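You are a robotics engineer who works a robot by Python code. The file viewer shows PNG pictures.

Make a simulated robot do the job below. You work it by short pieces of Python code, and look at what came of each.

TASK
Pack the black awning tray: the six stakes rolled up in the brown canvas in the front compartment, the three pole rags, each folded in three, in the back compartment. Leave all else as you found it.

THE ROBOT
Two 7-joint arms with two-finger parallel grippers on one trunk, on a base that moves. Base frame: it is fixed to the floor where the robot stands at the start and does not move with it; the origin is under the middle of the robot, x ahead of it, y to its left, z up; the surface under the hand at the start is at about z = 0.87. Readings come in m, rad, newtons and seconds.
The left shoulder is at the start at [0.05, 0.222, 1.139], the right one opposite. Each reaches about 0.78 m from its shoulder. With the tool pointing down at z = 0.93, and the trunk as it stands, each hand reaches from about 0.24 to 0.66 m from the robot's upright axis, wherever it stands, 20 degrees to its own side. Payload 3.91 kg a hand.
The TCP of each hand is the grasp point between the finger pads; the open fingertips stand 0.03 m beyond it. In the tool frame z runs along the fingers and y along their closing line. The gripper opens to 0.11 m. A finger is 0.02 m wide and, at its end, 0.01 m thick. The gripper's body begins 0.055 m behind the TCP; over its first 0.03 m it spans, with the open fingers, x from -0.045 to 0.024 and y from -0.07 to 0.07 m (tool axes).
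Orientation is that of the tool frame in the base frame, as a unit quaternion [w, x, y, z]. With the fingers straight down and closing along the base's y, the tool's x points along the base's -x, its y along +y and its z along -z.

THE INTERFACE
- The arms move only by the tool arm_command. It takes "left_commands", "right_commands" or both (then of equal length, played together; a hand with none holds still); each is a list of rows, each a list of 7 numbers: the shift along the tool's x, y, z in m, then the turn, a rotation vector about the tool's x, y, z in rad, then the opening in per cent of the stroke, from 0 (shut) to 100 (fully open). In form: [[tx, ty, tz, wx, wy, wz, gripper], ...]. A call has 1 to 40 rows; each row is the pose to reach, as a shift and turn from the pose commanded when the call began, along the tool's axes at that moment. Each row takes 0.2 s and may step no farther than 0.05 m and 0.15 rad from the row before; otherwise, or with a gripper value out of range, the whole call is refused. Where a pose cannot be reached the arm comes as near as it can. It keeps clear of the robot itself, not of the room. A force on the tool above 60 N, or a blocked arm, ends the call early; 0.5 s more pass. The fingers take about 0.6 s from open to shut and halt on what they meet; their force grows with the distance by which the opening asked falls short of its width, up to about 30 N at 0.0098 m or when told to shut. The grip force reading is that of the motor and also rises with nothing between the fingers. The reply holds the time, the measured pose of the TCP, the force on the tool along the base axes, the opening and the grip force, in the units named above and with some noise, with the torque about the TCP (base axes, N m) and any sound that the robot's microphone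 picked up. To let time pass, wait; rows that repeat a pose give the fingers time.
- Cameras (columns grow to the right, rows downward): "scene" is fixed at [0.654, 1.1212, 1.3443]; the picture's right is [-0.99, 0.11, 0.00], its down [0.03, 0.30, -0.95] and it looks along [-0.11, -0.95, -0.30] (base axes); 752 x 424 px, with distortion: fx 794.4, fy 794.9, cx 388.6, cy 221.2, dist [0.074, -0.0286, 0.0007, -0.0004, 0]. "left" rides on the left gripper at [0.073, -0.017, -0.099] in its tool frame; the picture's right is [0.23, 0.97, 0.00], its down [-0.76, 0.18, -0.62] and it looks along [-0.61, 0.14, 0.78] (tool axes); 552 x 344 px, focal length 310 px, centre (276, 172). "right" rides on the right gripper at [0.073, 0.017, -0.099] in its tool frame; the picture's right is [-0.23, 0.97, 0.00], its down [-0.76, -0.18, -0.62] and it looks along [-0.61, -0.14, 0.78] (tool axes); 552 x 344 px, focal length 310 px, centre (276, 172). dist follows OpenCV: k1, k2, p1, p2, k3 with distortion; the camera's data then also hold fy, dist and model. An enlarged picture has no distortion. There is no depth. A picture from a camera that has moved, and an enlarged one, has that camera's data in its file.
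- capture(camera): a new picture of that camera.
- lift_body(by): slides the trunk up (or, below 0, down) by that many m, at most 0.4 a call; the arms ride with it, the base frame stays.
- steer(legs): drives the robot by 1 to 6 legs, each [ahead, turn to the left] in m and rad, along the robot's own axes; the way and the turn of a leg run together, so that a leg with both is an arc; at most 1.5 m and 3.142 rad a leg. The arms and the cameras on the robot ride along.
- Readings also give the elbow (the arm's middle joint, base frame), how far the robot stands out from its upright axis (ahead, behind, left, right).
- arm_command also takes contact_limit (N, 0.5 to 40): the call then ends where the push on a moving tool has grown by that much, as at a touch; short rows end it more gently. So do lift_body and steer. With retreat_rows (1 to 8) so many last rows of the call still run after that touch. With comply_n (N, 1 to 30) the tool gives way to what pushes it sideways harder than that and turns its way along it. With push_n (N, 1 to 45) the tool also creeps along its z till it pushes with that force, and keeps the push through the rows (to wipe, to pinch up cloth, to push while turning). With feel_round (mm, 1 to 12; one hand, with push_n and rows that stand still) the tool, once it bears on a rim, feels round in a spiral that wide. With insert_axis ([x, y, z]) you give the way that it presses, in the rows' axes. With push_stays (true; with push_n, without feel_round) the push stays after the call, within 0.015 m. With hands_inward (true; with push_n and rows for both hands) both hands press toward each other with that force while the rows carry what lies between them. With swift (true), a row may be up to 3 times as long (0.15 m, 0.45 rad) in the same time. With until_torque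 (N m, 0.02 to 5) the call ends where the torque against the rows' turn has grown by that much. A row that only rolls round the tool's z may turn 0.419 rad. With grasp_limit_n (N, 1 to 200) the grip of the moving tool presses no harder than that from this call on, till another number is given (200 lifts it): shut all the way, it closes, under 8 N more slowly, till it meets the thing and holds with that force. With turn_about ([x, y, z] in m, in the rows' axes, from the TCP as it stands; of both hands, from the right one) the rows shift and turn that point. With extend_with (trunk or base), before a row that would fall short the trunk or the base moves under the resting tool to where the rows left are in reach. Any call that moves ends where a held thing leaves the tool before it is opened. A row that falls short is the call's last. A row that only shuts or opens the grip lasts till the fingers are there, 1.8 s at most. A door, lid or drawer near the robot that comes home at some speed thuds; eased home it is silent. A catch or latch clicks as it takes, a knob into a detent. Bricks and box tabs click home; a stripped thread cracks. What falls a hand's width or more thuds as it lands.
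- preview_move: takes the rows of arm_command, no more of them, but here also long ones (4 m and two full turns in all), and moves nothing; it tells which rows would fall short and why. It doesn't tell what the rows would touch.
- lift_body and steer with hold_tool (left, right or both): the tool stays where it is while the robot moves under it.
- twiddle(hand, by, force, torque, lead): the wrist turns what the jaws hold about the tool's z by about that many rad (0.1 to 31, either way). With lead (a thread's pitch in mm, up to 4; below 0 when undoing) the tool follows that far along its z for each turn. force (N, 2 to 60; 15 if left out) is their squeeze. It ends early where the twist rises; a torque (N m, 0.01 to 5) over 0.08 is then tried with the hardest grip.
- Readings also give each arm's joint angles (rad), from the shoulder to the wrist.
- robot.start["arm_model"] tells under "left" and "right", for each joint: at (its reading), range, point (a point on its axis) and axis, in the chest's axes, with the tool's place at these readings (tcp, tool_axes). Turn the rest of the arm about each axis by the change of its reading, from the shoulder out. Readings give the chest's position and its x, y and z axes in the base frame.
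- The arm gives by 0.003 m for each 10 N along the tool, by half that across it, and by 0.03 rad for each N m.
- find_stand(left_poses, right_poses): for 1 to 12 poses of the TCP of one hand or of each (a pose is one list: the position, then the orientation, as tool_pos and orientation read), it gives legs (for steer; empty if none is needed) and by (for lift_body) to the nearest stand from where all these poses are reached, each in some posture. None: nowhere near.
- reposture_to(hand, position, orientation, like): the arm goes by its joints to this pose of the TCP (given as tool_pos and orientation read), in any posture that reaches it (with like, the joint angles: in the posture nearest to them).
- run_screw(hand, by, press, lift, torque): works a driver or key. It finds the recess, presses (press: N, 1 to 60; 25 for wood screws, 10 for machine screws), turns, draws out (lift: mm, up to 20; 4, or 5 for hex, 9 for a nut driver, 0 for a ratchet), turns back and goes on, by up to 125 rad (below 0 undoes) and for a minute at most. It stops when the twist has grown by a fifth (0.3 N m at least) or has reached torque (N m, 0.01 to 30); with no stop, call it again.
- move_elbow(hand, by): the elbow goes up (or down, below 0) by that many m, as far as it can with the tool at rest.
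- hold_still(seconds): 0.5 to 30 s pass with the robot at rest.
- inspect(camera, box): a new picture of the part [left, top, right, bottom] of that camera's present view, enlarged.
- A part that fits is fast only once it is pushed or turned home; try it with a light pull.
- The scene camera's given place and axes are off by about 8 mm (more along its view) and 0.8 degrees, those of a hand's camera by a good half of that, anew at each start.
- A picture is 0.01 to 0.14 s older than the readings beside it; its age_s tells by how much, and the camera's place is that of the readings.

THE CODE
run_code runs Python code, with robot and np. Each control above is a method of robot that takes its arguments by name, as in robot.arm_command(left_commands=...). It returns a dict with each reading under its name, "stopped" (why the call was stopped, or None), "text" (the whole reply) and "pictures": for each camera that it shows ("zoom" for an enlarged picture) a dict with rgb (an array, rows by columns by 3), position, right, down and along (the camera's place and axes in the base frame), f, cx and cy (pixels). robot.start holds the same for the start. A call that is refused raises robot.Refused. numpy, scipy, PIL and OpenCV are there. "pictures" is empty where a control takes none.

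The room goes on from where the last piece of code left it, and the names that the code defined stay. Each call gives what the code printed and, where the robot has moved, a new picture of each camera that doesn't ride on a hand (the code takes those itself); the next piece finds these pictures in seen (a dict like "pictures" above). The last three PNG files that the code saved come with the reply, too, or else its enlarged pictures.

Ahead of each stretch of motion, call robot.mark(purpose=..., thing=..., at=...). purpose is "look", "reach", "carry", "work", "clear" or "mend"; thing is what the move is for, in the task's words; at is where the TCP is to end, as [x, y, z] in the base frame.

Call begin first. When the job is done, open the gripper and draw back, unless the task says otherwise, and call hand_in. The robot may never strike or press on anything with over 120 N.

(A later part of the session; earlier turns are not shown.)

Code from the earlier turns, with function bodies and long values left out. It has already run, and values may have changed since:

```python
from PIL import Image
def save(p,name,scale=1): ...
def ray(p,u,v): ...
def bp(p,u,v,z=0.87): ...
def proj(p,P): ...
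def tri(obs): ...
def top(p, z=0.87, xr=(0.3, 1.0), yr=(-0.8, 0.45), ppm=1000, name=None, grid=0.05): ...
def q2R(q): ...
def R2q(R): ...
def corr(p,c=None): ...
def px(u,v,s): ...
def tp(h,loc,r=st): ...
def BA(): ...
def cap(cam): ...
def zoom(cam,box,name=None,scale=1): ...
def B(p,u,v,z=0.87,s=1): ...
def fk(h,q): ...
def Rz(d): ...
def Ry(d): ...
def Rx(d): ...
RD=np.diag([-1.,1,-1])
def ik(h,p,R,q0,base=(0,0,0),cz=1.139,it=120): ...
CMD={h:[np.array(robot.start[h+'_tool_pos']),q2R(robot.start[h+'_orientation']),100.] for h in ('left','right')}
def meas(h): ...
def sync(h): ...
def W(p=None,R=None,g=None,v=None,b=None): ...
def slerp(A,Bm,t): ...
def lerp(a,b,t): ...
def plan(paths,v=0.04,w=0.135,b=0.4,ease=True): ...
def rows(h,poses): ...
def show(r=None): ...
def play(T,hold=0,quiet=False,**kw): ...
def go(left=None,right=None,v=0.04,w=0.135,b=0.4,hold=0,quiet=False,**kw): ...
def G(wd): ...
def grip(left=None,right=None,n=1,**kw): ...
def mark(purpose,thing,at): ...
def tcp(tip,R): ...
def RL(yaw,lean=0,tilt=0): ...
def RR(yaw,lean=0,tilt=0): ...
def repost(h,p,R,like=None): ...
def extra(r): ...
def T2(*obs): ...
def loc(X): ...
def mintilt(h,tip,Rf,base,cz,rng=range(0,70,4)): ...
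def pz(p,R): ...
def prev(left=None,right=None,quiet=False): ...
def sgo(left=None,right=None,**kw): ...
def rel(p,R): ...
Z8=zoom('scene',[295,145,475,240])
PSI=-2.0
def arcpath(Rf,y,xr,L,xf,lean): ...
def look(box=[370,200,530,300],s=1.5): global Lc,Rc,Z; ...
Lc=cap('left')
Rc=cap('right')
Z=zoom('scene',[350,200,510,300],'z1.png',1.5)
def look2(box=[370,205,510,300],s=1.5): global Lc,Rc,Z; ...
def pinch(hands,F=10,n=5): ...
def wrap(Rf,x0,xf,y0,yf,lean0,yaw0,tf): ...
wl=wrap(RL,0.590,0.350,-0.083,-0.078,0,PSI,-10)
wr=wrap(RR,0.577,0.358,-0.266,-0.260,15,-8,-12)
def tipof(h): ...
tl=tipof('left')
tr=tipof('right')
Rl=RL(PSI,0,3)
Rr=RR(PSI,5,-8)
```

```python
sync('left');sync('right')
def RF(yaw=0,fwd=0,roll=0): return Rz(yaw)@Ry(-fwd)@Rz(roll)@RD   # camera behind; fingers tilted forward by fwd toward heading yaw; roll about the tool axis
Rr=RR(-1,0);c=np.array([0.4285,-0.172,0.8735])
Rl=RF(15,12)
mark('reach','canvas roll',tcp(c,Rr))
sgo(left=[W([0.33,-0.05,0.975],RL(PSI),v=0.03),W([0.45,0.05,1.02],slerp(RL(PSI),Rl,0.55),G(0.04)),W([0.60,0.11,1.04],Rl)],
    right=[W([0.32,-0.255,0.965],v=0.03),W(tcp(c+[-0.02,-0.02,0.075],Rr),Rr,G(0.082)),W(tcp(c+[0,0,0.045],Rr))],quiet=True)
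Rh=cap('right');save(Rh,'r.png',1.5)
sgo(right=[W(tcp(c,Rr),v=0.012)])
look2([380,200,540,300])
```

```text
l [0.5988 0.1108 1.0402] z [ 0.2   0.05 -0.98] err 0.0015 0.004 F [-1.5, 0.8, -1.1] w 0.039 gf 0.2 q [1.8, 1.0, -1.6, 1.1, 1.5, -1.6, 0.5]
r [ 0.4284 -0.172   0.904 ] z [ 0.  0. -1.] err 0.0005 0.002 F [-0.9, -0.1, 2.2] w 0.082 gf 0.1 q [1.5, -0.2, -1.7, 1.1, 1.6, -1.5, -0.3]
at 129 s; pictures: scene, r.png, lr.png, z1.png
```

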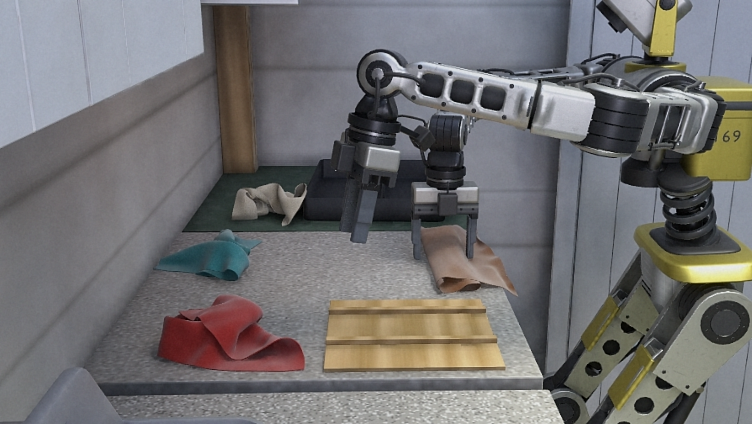

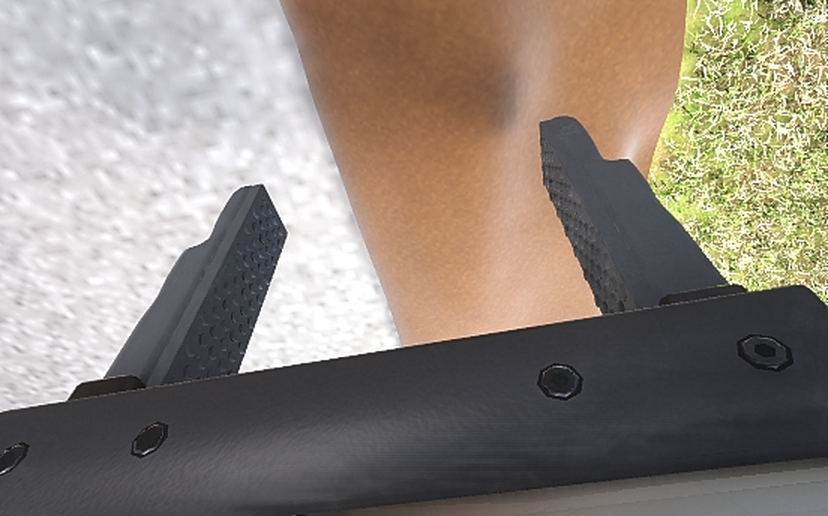

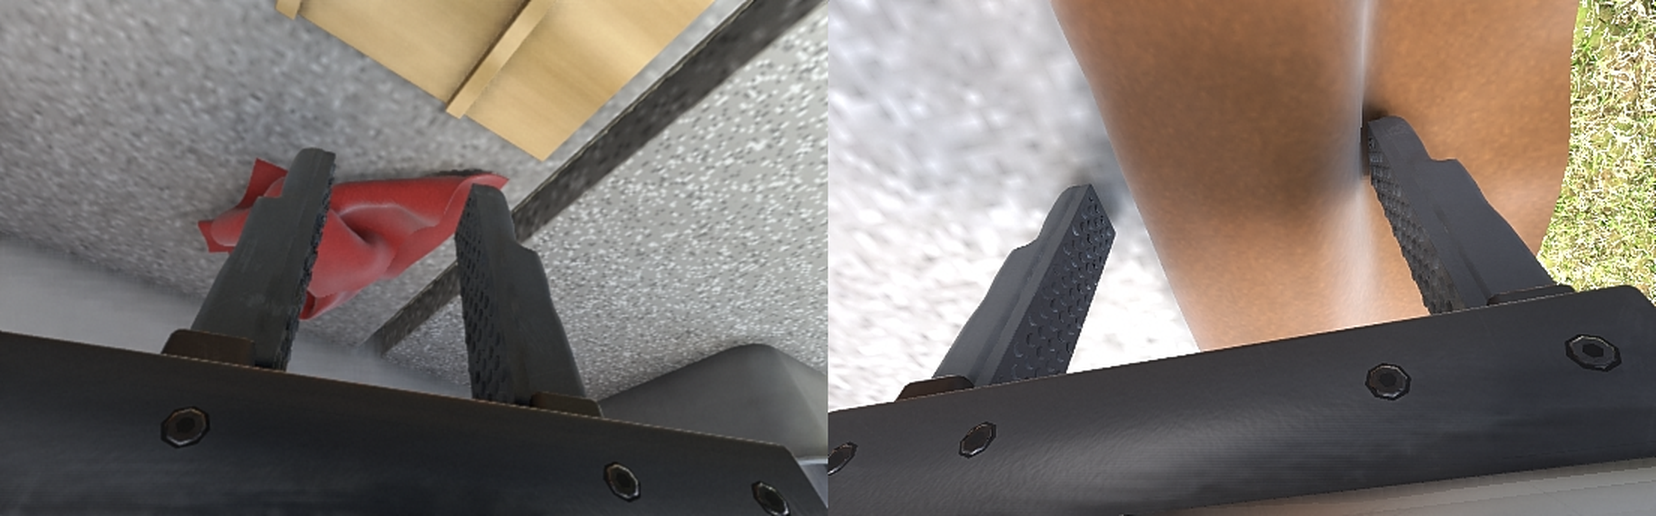

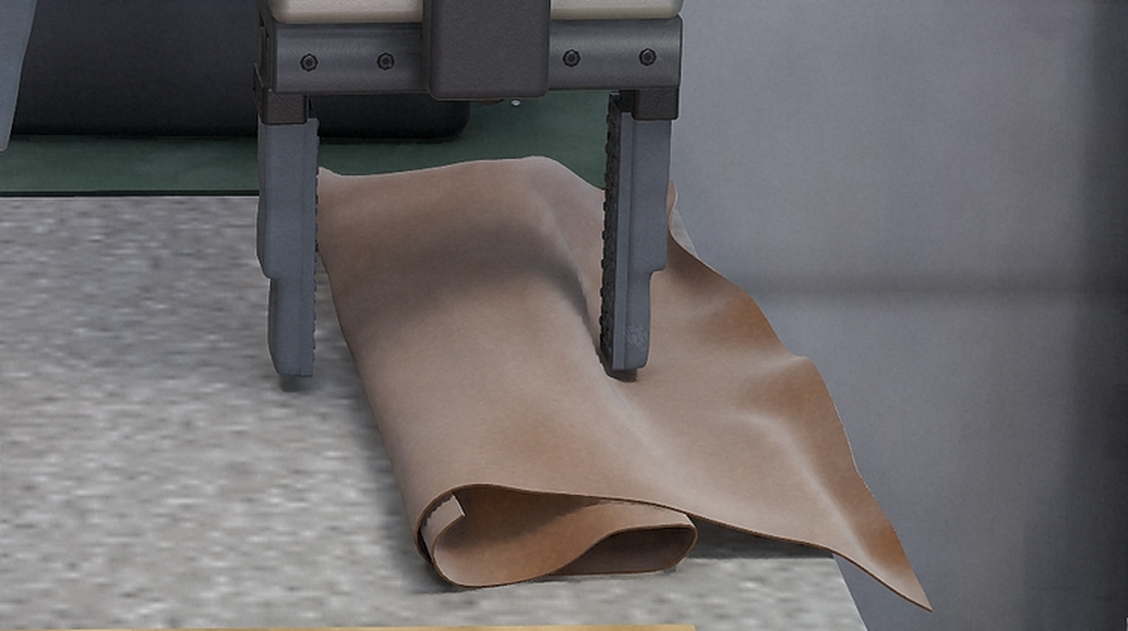

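```python
print('front wall',B(Z8,1254,466,0.92,2),B(Z8,1199,160,0.92,2),'div',B(Z8,722,467,0.917,2),B(Z8,753,160,0.917,2),'back',B(Z8,72,455,0.92,2),B(Z8,204,152,0.92,2))
print('left wall',B(Z8,1200,474,0.92,2),B(Z8,150,463,0.92,2),'right wall',B(Z8,1150,150,0.92,2),B(Z8,260,143,0.92,2))
c=np.array([0.4265,-0.172,0.8735])
go(right=[W(tcp(c,Rr),None,G(0.066))],quiet=True,grasp_limit_n=20)
grip(right=G(0.03))
mark('carry','canvas roll',[0.44,-0.565,0.915])
sgo(right=[W(tcp(c+[0.004,0,0.02],Rr),v=0.012),W(tcp(c+[0.03,-0.02,0.125],Rr),v=0.025)])
look2([360,160,540,300])
```

```text
front wall [ 0.3906 -0.3879  0.92  ] [ 0.3525 -0.7099  0.92  ] div [ 0.5158 -0.4085  0.917 ] [ 0.4777 -0.7334  0.917 ] back [ 0.6704 -0.4217  0.92  ] [ 0.6341 -0.7436  0.92  ]
left wall [ 0.4046 -0.382   0.92  ] [ 0.6519 -0.413   0.92  ] right wall [ 0.3645 -0.7237  0.92  ] [ 0.6179 -0.7538  0.92  ]
l [0.5988 0.1108 1.0402] z [ 0.2   0.05 -0.98] err 0.0015 0.004 F [-1.5, 0.7, -1.0] w 0.039 gf 0.0 q [1.8, 1.0, -1.6, 1.1, 1.5, -1.6, 0.5]
r [ 0.426  -0.1715  0.9044] z [ 0.  0. -1.] err 0.0011 0.005 F [-1.1, -0.3, 0.4] w 0.057 gf 17.4 q [1.5, -0.2, -1.7, 1.2, 1.6, -1.5, -0.3]
l [0.5989 0.1109 1.0401] z [ 0.2   0.05 -0.98] err 0.0014 0.004 F [0.0, 1.6, -1.1] w 0.039 gf 0.0 q [1.8, 1.0, -1.6, 1.1, 1.5, -1.6, 0.5]
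r [ 0.4557 -0.1915  1.029 ] z [ 0.  0. -1.] err 0.0011 0.005 F [-6.6, -0.6, -3.8] w 0.055 gf 17.3 q [1.7, -0.2, -1.5, 1.0, 1.7, -1.7, -0.4]
at 137 s; pictures: scene, lr.png, z1.png
```

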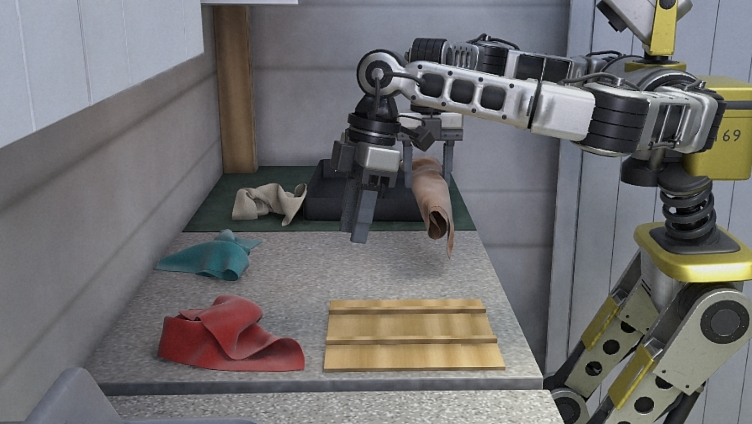

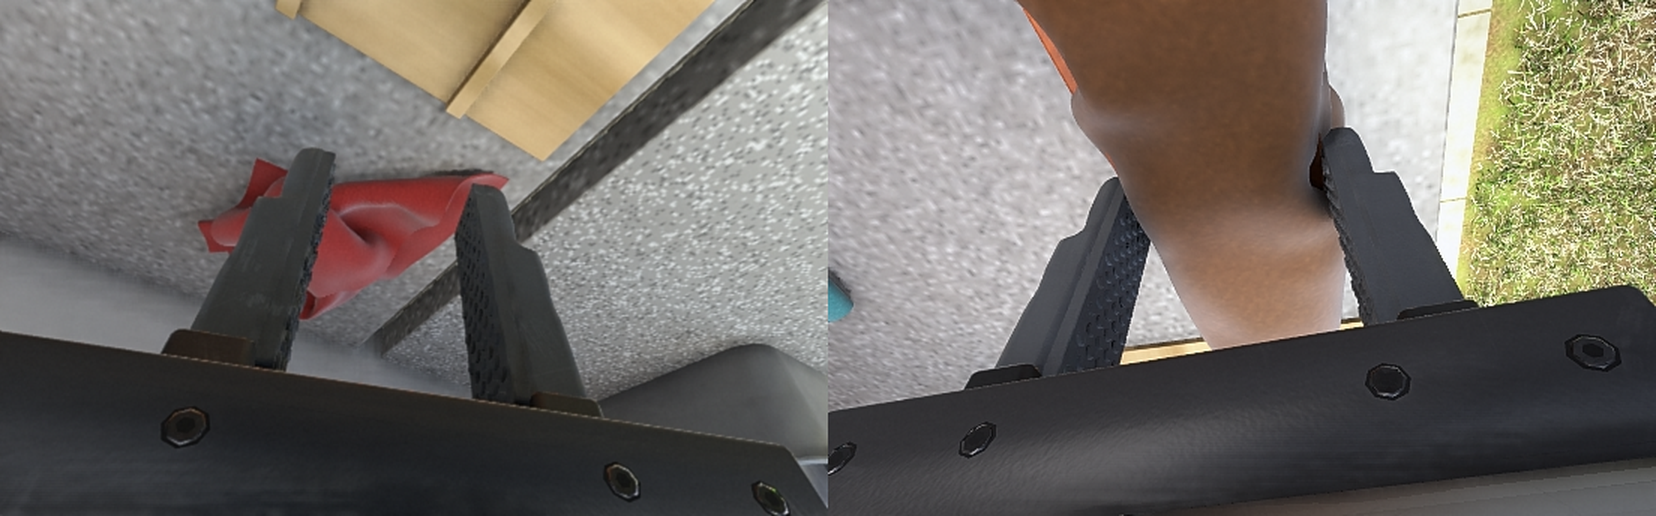

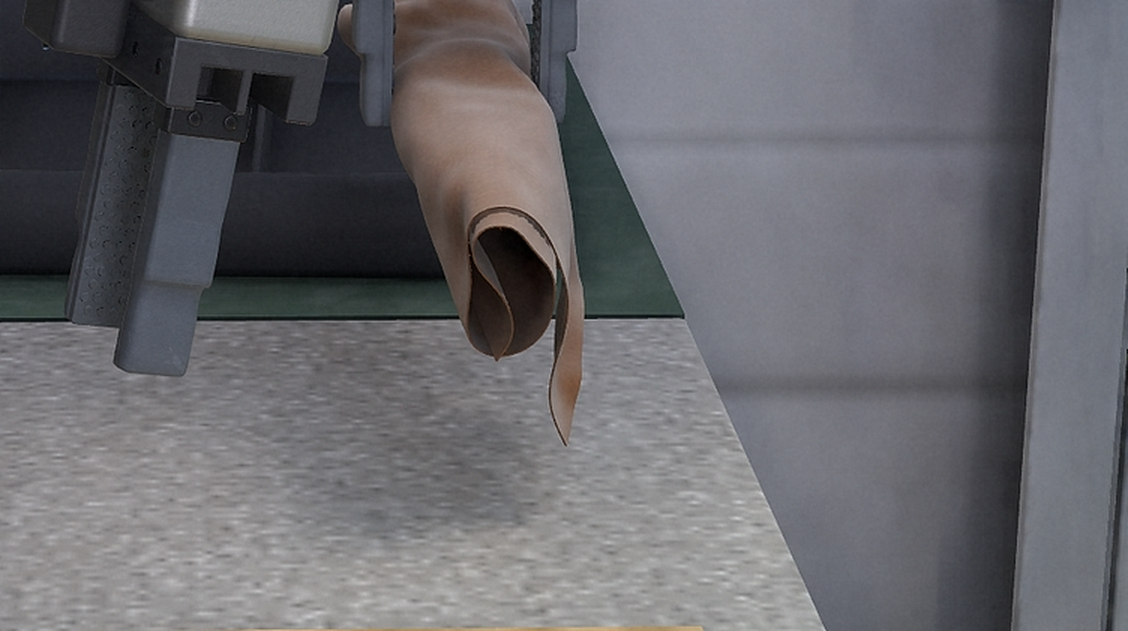

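```python
zoom('right',[80,0,260,130],'r.png',2)
zoom('right',[280,30,420,160],'r2.png',2)
zoom('scene',[380,130,500,270],'z1.png',2)
```

```text
at 143 s; pictures: r.png, r2.png, z1.png
```

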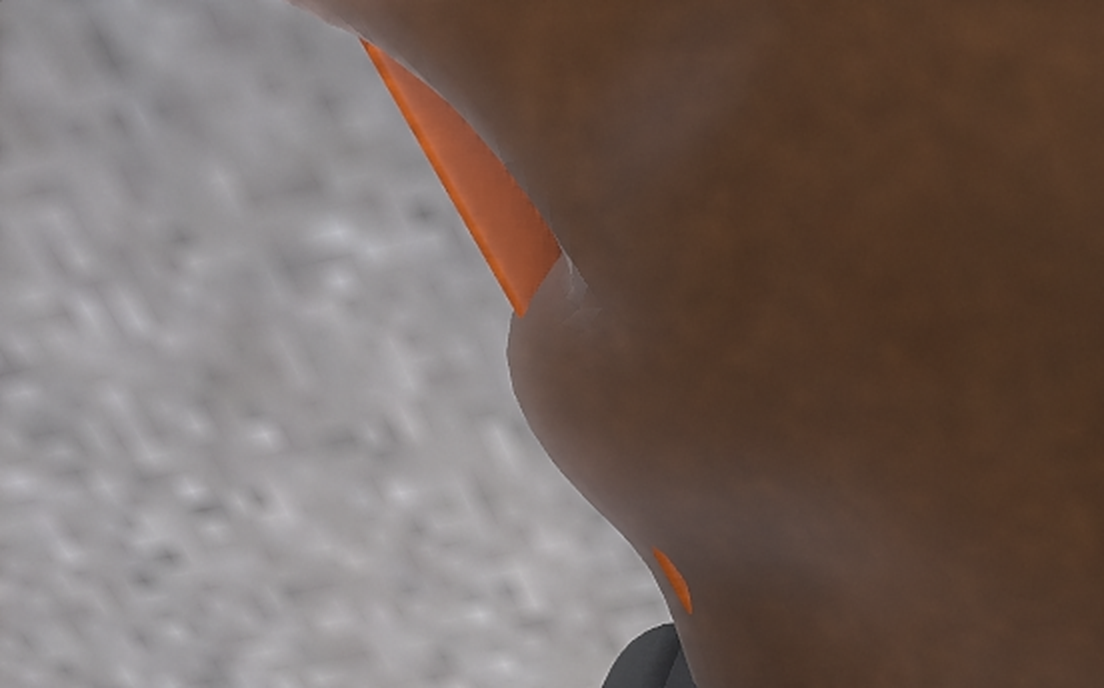

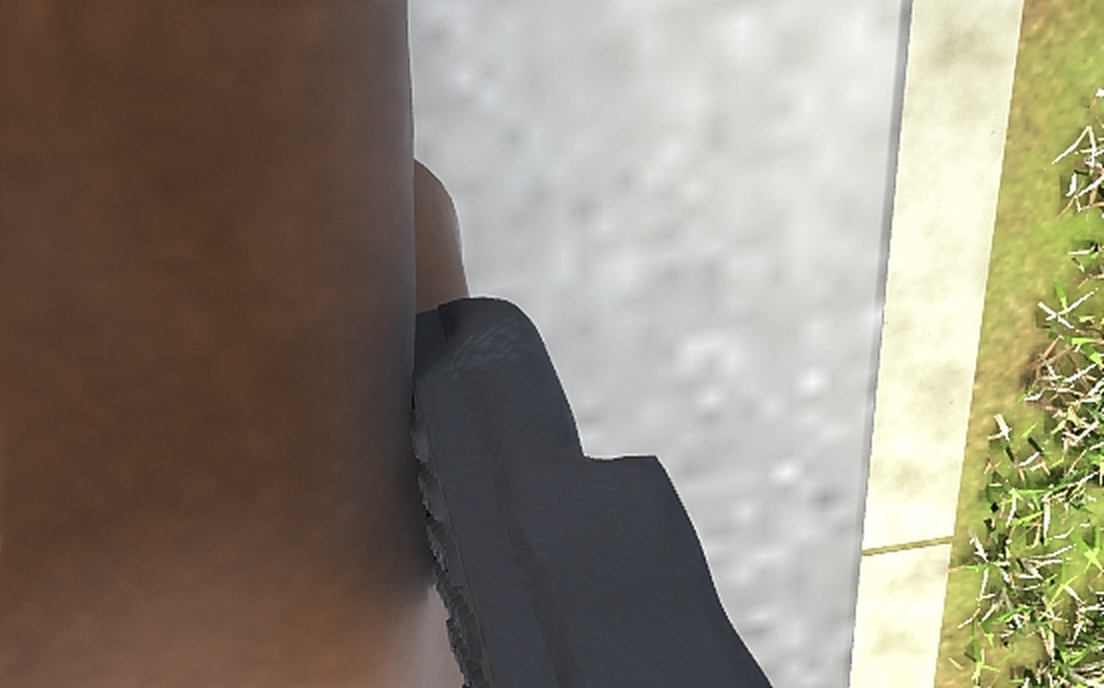

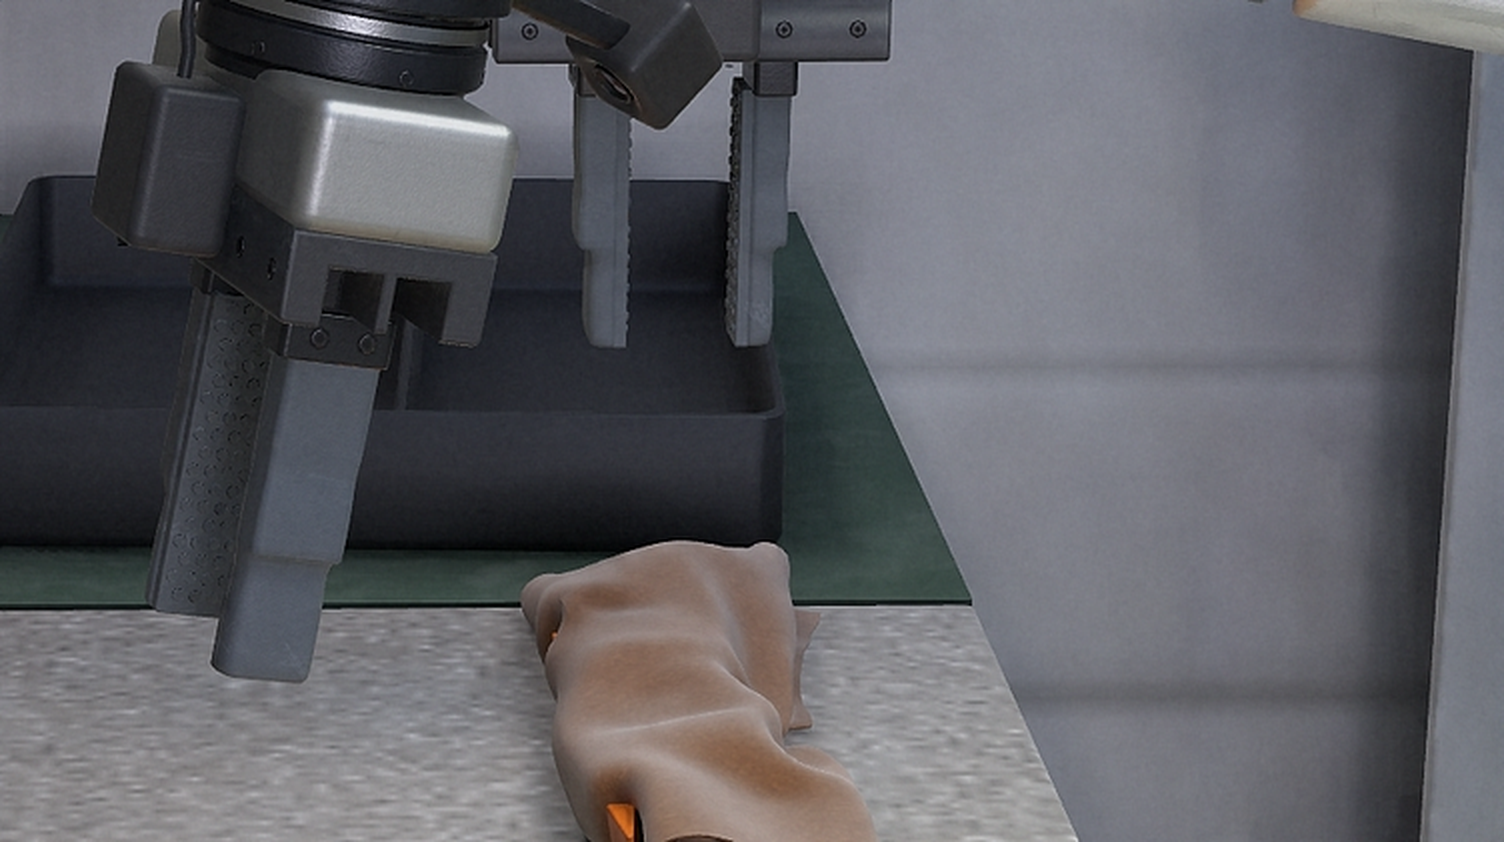

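```python
Sx=cap('scene');save(Sx,'s.png',1.5)
Z=zoom('scene',[385,215,510,305],'z1.png',2)
Rc=cap('right');save(Rc,'r.png',2)
```

```text
at 143 s; pictures: s.png, z1.png, r.png
```

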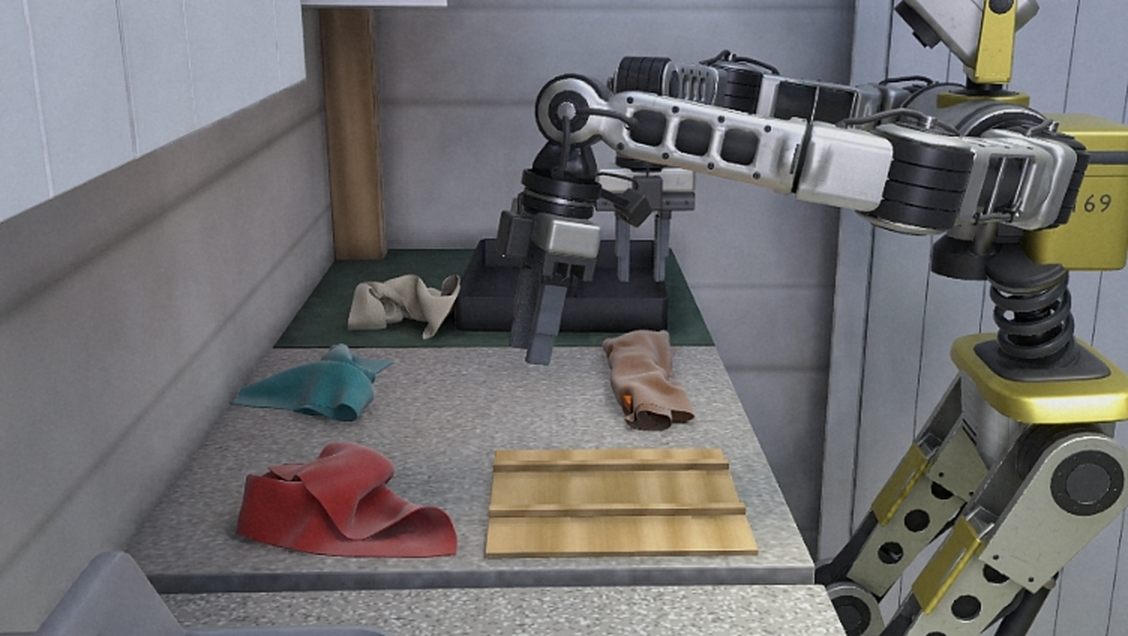

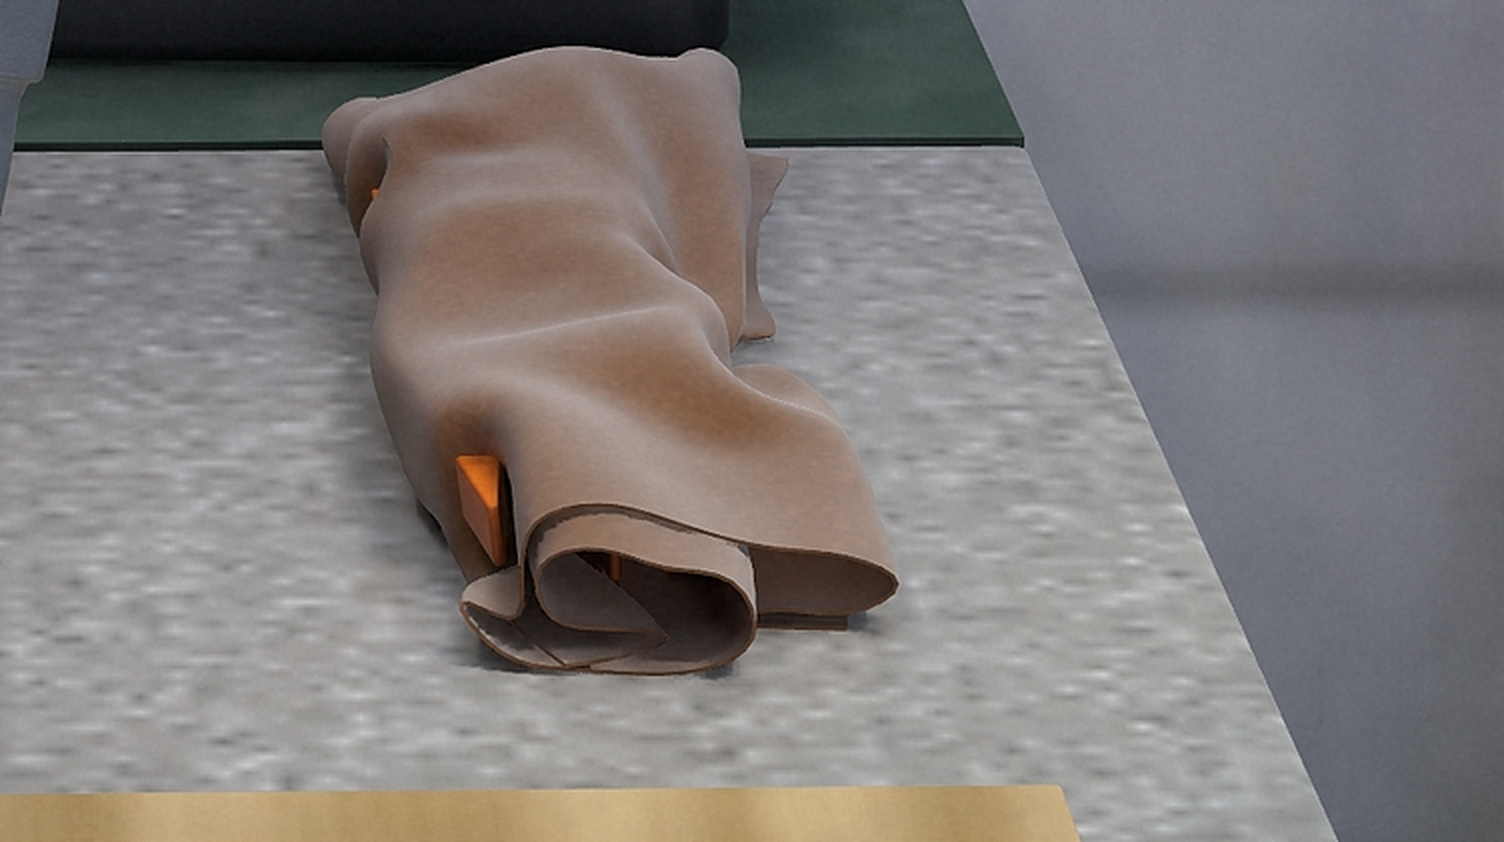

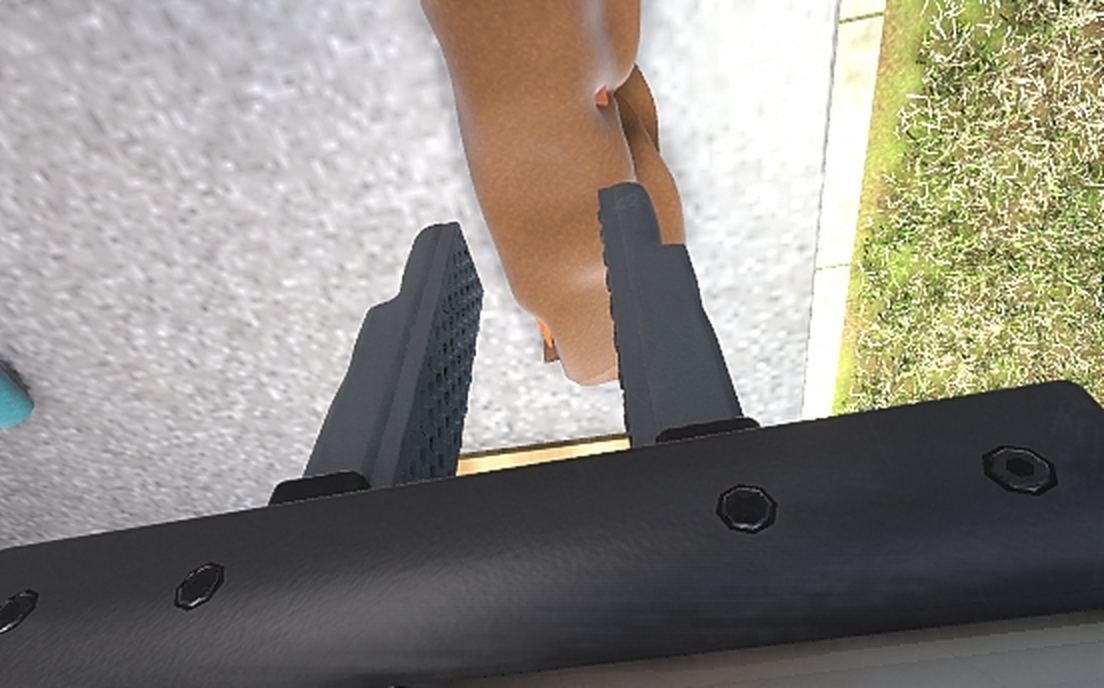

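```python
Za=zoom('scene',[400,255,475,297],'z1.png',2)
Zb=zoom('scene',[392,215,467,257],'z2.png',2)
Zr=zoom('right',[200,0,380,200],'r.png',2)
print('tip',T2((Z,497,520,2),(Rc,549,345,2)))
for n,uv,z in (('inner rear L',(755,620),0.88),('outer loop L',(898,582),0.882),('corner L',(848,628),0.871),('front L',(462,605),0.878),('bottom L',(620,672),0.871),('corner R',(790,158),0.872),('hem R',(775,333),0.872),('rear R',(745,200),0.88),('front R',(323,130),0.885),('front mid',(372,360),0.885),('rear mid',(735,350),0.88)):
    print(n,B(Z,*uv,z,2))
```

```text
tip (array([ 0.4838, -0.0755,  0.8872]), array([0.0009, 0.0009]))
inner rear L [ 0.4432 -0.043   0.88  ]
outer loop L [ 0.4167 -0.0532  0.882 ]
corner L [ 0.4238 -0.0603  0.871 ]
front L [ 0.491  -0.0593  0.878 ]
bottom L [ 0.4659 -0.0439  0.871 ]
corner R [ 0.3889 -0.3168  0.872 ]
hem R [ 0.4105 -0.21    0.872 ]
rear R [ 0.4069 -0.2666  0.88  ]
front R [ 0.487  -0.3036  0.885 ]
front mid [ 0.4938 -0.1652  0.885 ]
rear mid [ 0.4238 -0.1787  0.88  ]
at 143 s; pictures: z1.png, z2.png, r.png
```

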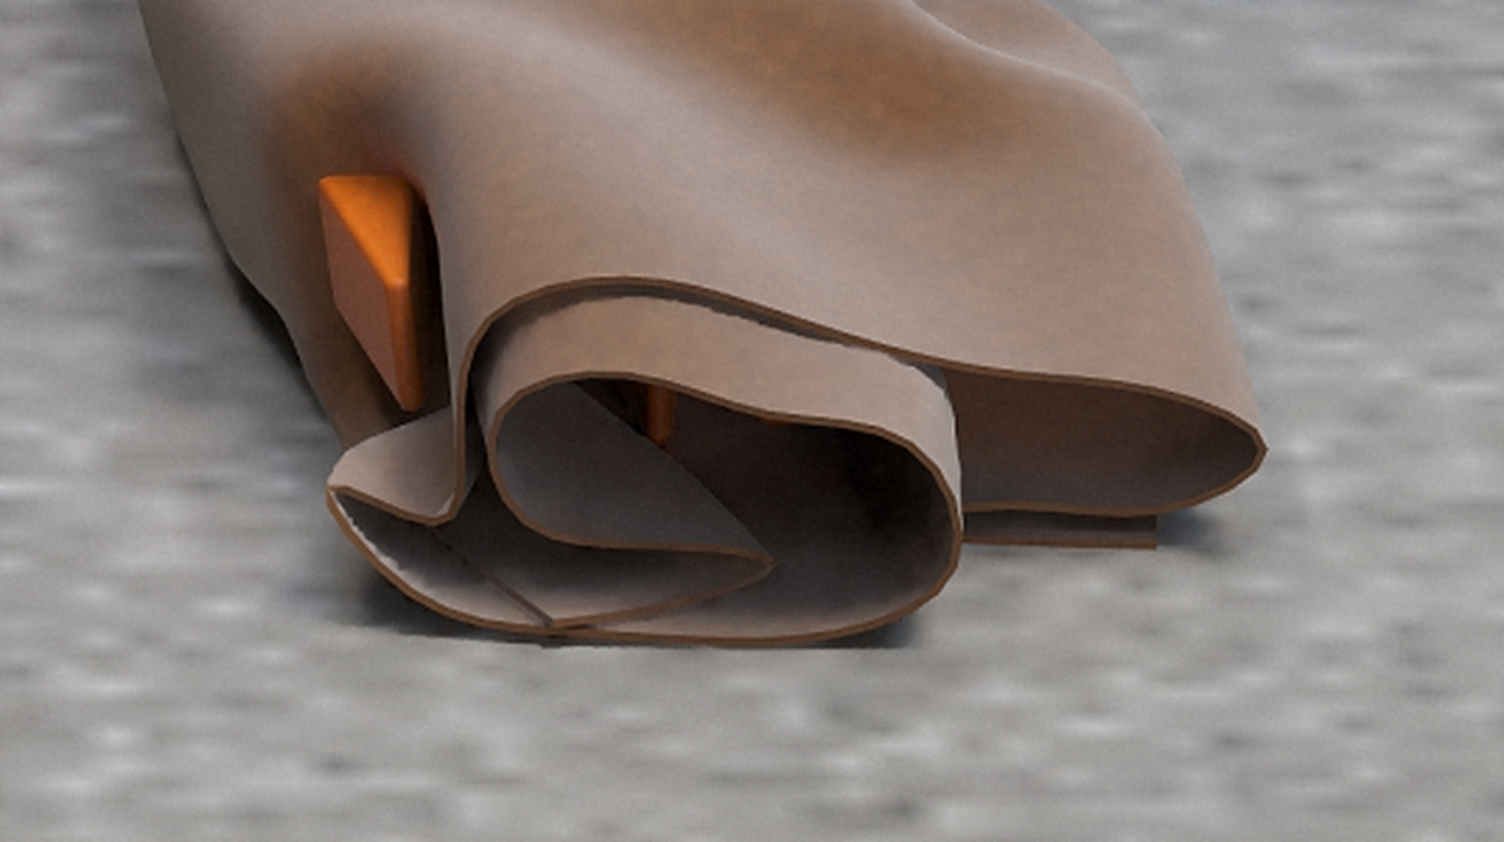

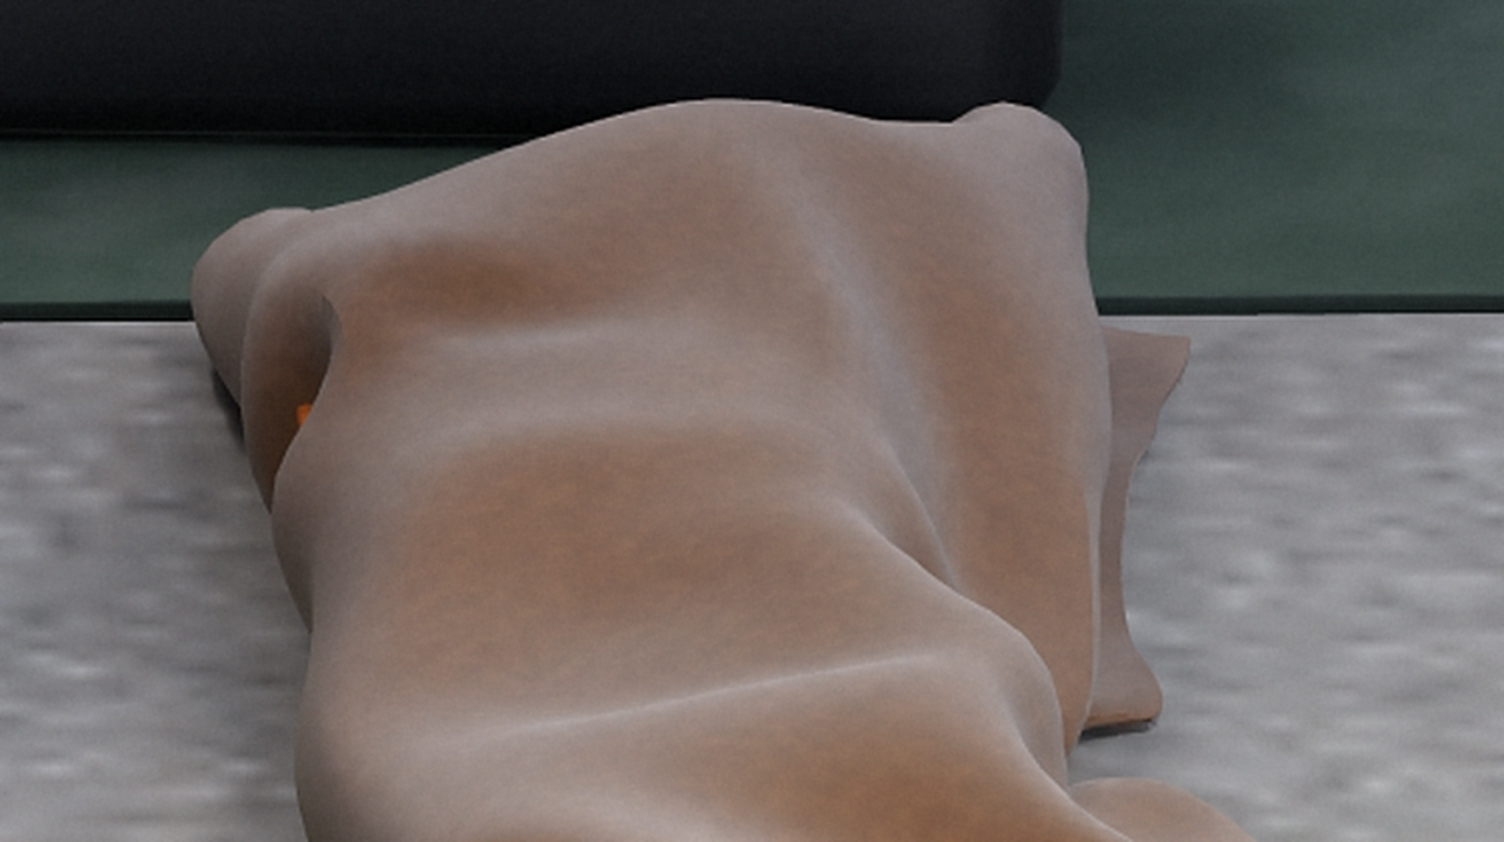

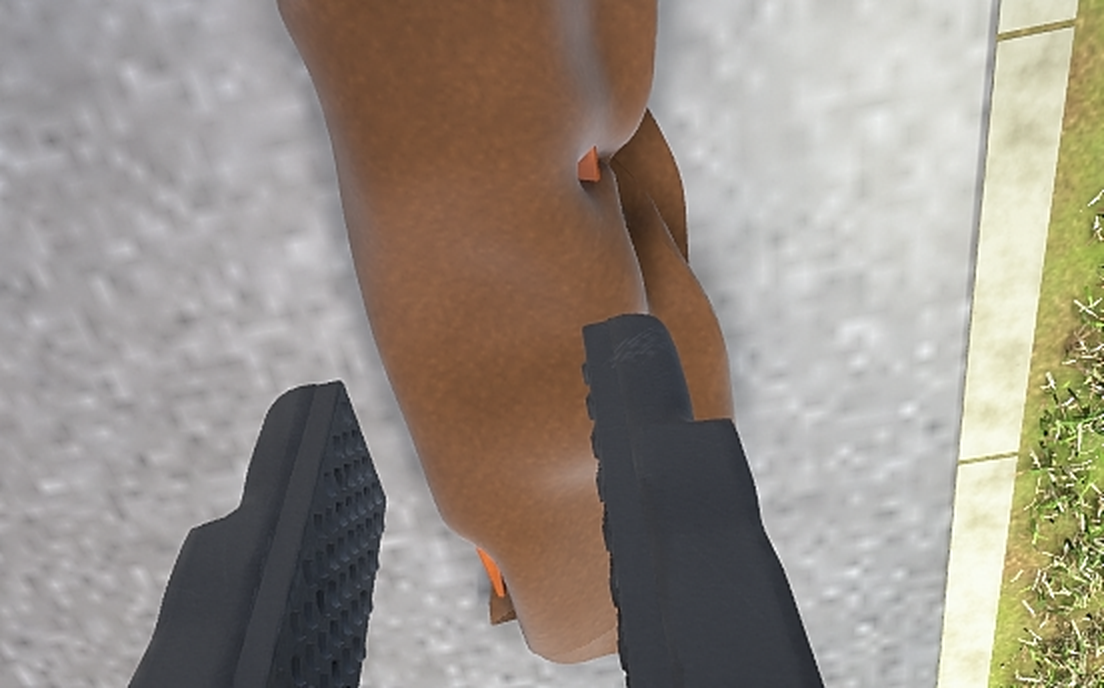

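```python
sync('left');sync('right')
Rl=RL(PSI,0,-1);Rr=RR(PSI,0,-1)
hl=np.array([0.418,-0.08,0.935]);hr=np.array([0.402,-0.275,0.935])
mark('mend','brown canvas',tcp(hl-[0,0,0.063],Rl))
sgo(left=[W([0.48,-0.02,1.01],slerp(CMD['left'][1],Rl,0.7),G(0.034)),W(tcp(hl,Rl),Rl)],right=[W([0.41,-0.26,1.0],Rr,G(0.034)),W(tcp(hr,Rr),Rr)],grasp_limit_n=200)
look2([385,215,510,305])
a=top(corr(Lc),z=0.882,xr=(0.35,0.52),yr=(-0.35,-0.01),ppm=3500,grid=0.02)
b=top(corr(Rc),z=0.882,xr=(0.35,0.52),yr=(-0.35,-0.01),ppm=3500,grid=0.02)
Image.fromarray(np.vstack([a,b])).save('t1.png')
```

```text
>> stopped in row 1 (right hand): the held thing left the tool; the commanded pose is now the measured one
STOP stopped in row 1 (right hand): the held thing left the tool; the commanded pose is now the measured one
l [0.5935 0.1045 1.0387] z [ 0.21  0.05 -0.98] err 0.0000 0.000 F [0.9, 2.6, 0.5] w 0.039 gf 0.0 q [1.8, 1.0, -1.6, 1.2, 1.5, -1.6, 0.5]
r [ 0.4542 -0.1946  1.0281] z [ 0.01  0.   -1.  ] err 0.0000 0.000 F [0.8, 1.2, -0.4] w 0.03 gf 0.0 q [1.7, -0.2, -1.5, 1.1, 1.7, -1.7, -0.4]
at 144 s; pictures: scene, lr.png, z1.png, t1.png
```

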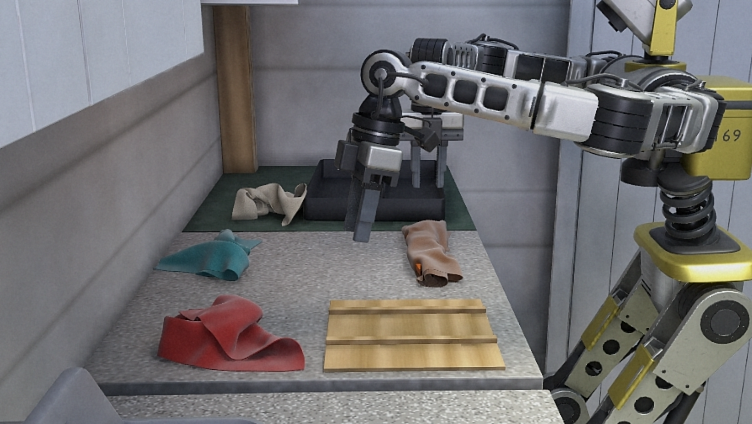

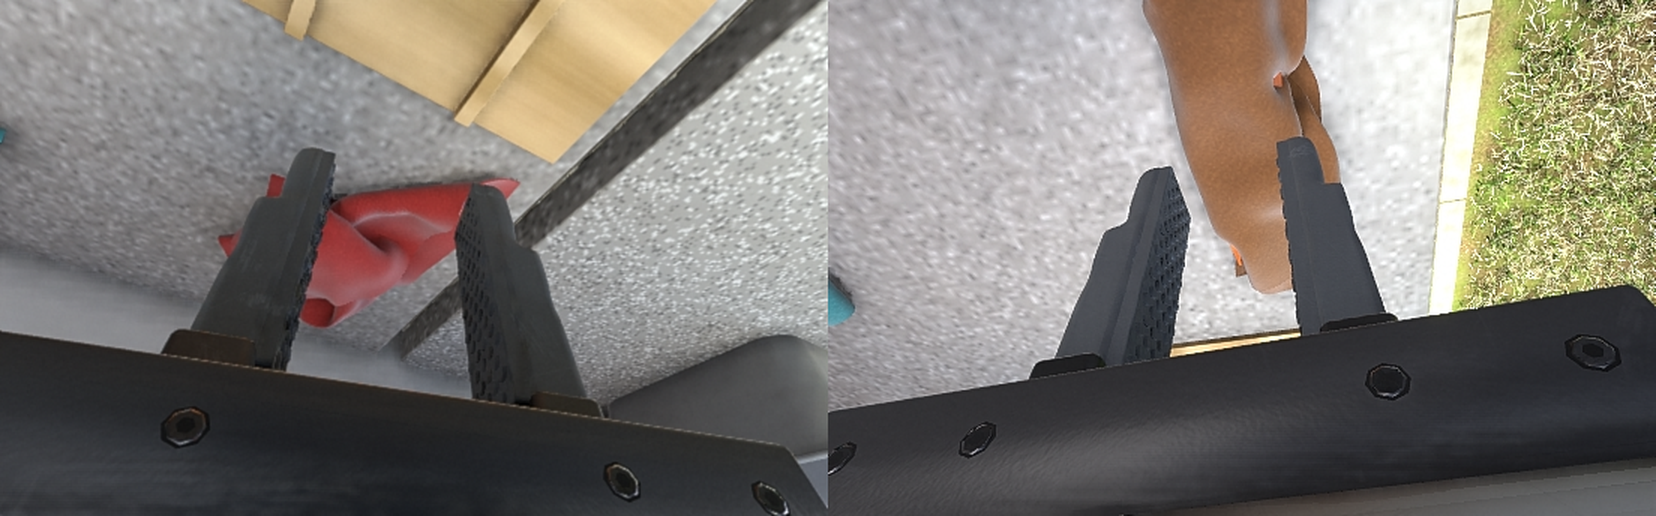

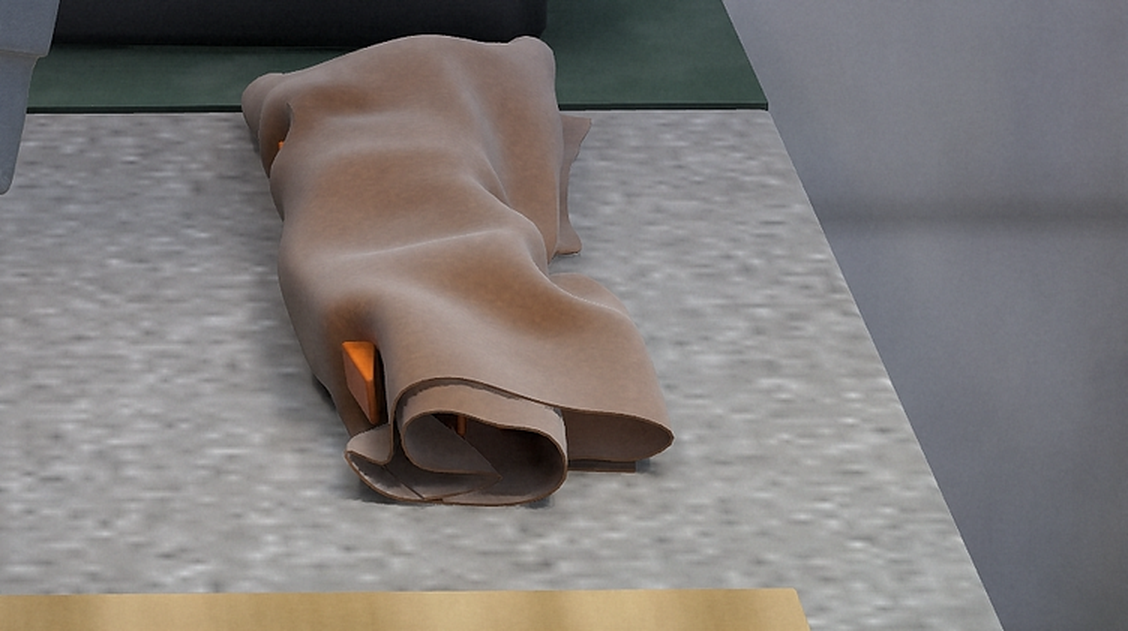

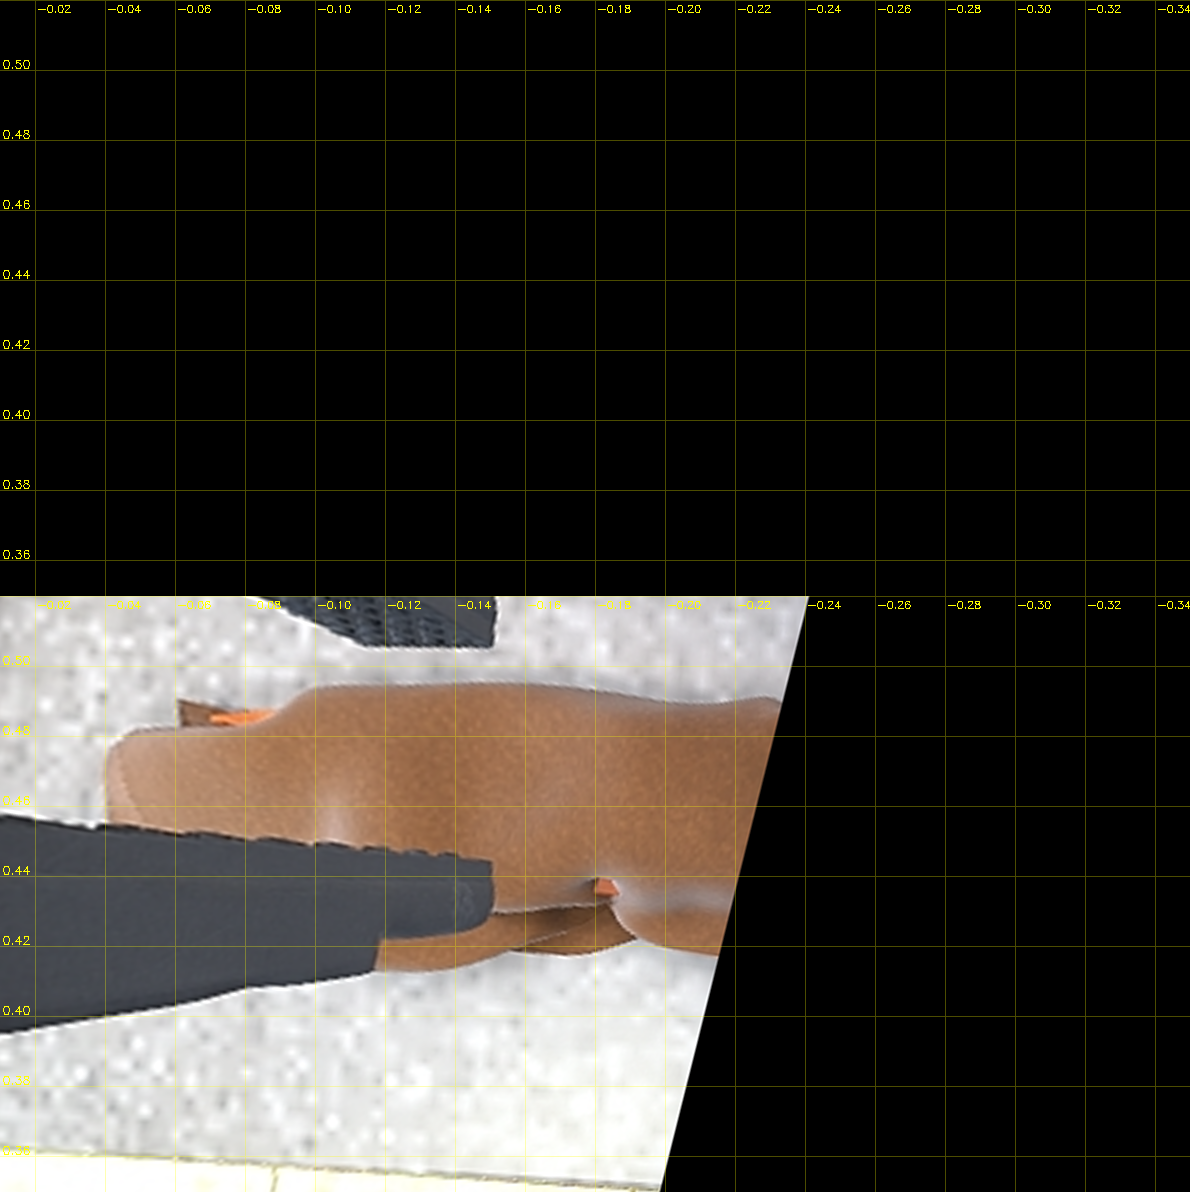

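```python
sgo(left=[W([0.48,-0.02,1.01],slerp(CMD['left'][1],Rl,0.7),G(0.034)),W(tcp(hl,Rl),Rl)],right=[W([0.41,-0.26,1.0],Rr,G(0.034)),W(tcp(hr,Rr),Rr)],grasp_limit_n=200)
look2([385,215,510,305])
a=top(corr(Lc),z=0.882,xr=(0.35,0.52),yr=(-0.35,-0.01),ppm=3500,grid=0.02)
b=top(corr(Rc),z=0.882,xr=(0.35,0.52),yr=(-0.35,-0.01),ppm=3500,grid=0.02)
Image.fromarray(np.vstack([a,b])).save('t1.png')
```

```text
l [ 0.4167 -0.0796  0.9651] z [ 0.02 -0.   -1.  ] err 0.0009 0.004 F [0.9, 1.4, -0.1] w 0.034 gf 0.1 q [1.7, 1.0, -1.6, 2.0, 1.6, -1.6, -0.5]
r [ 0.4012 -0.275   0.9645] z [ 0.02  0.01 -1.  ] err 0.0006 0.006 F [0.9, 0.6, 1.4] w 0.034 gf 0.0 q [1.6, 0.2, -1.6, 1.6, 1.6, -1.6, -0.2]
at 147 s; pictures: scene, lr.png, z1.png, t1.png
```

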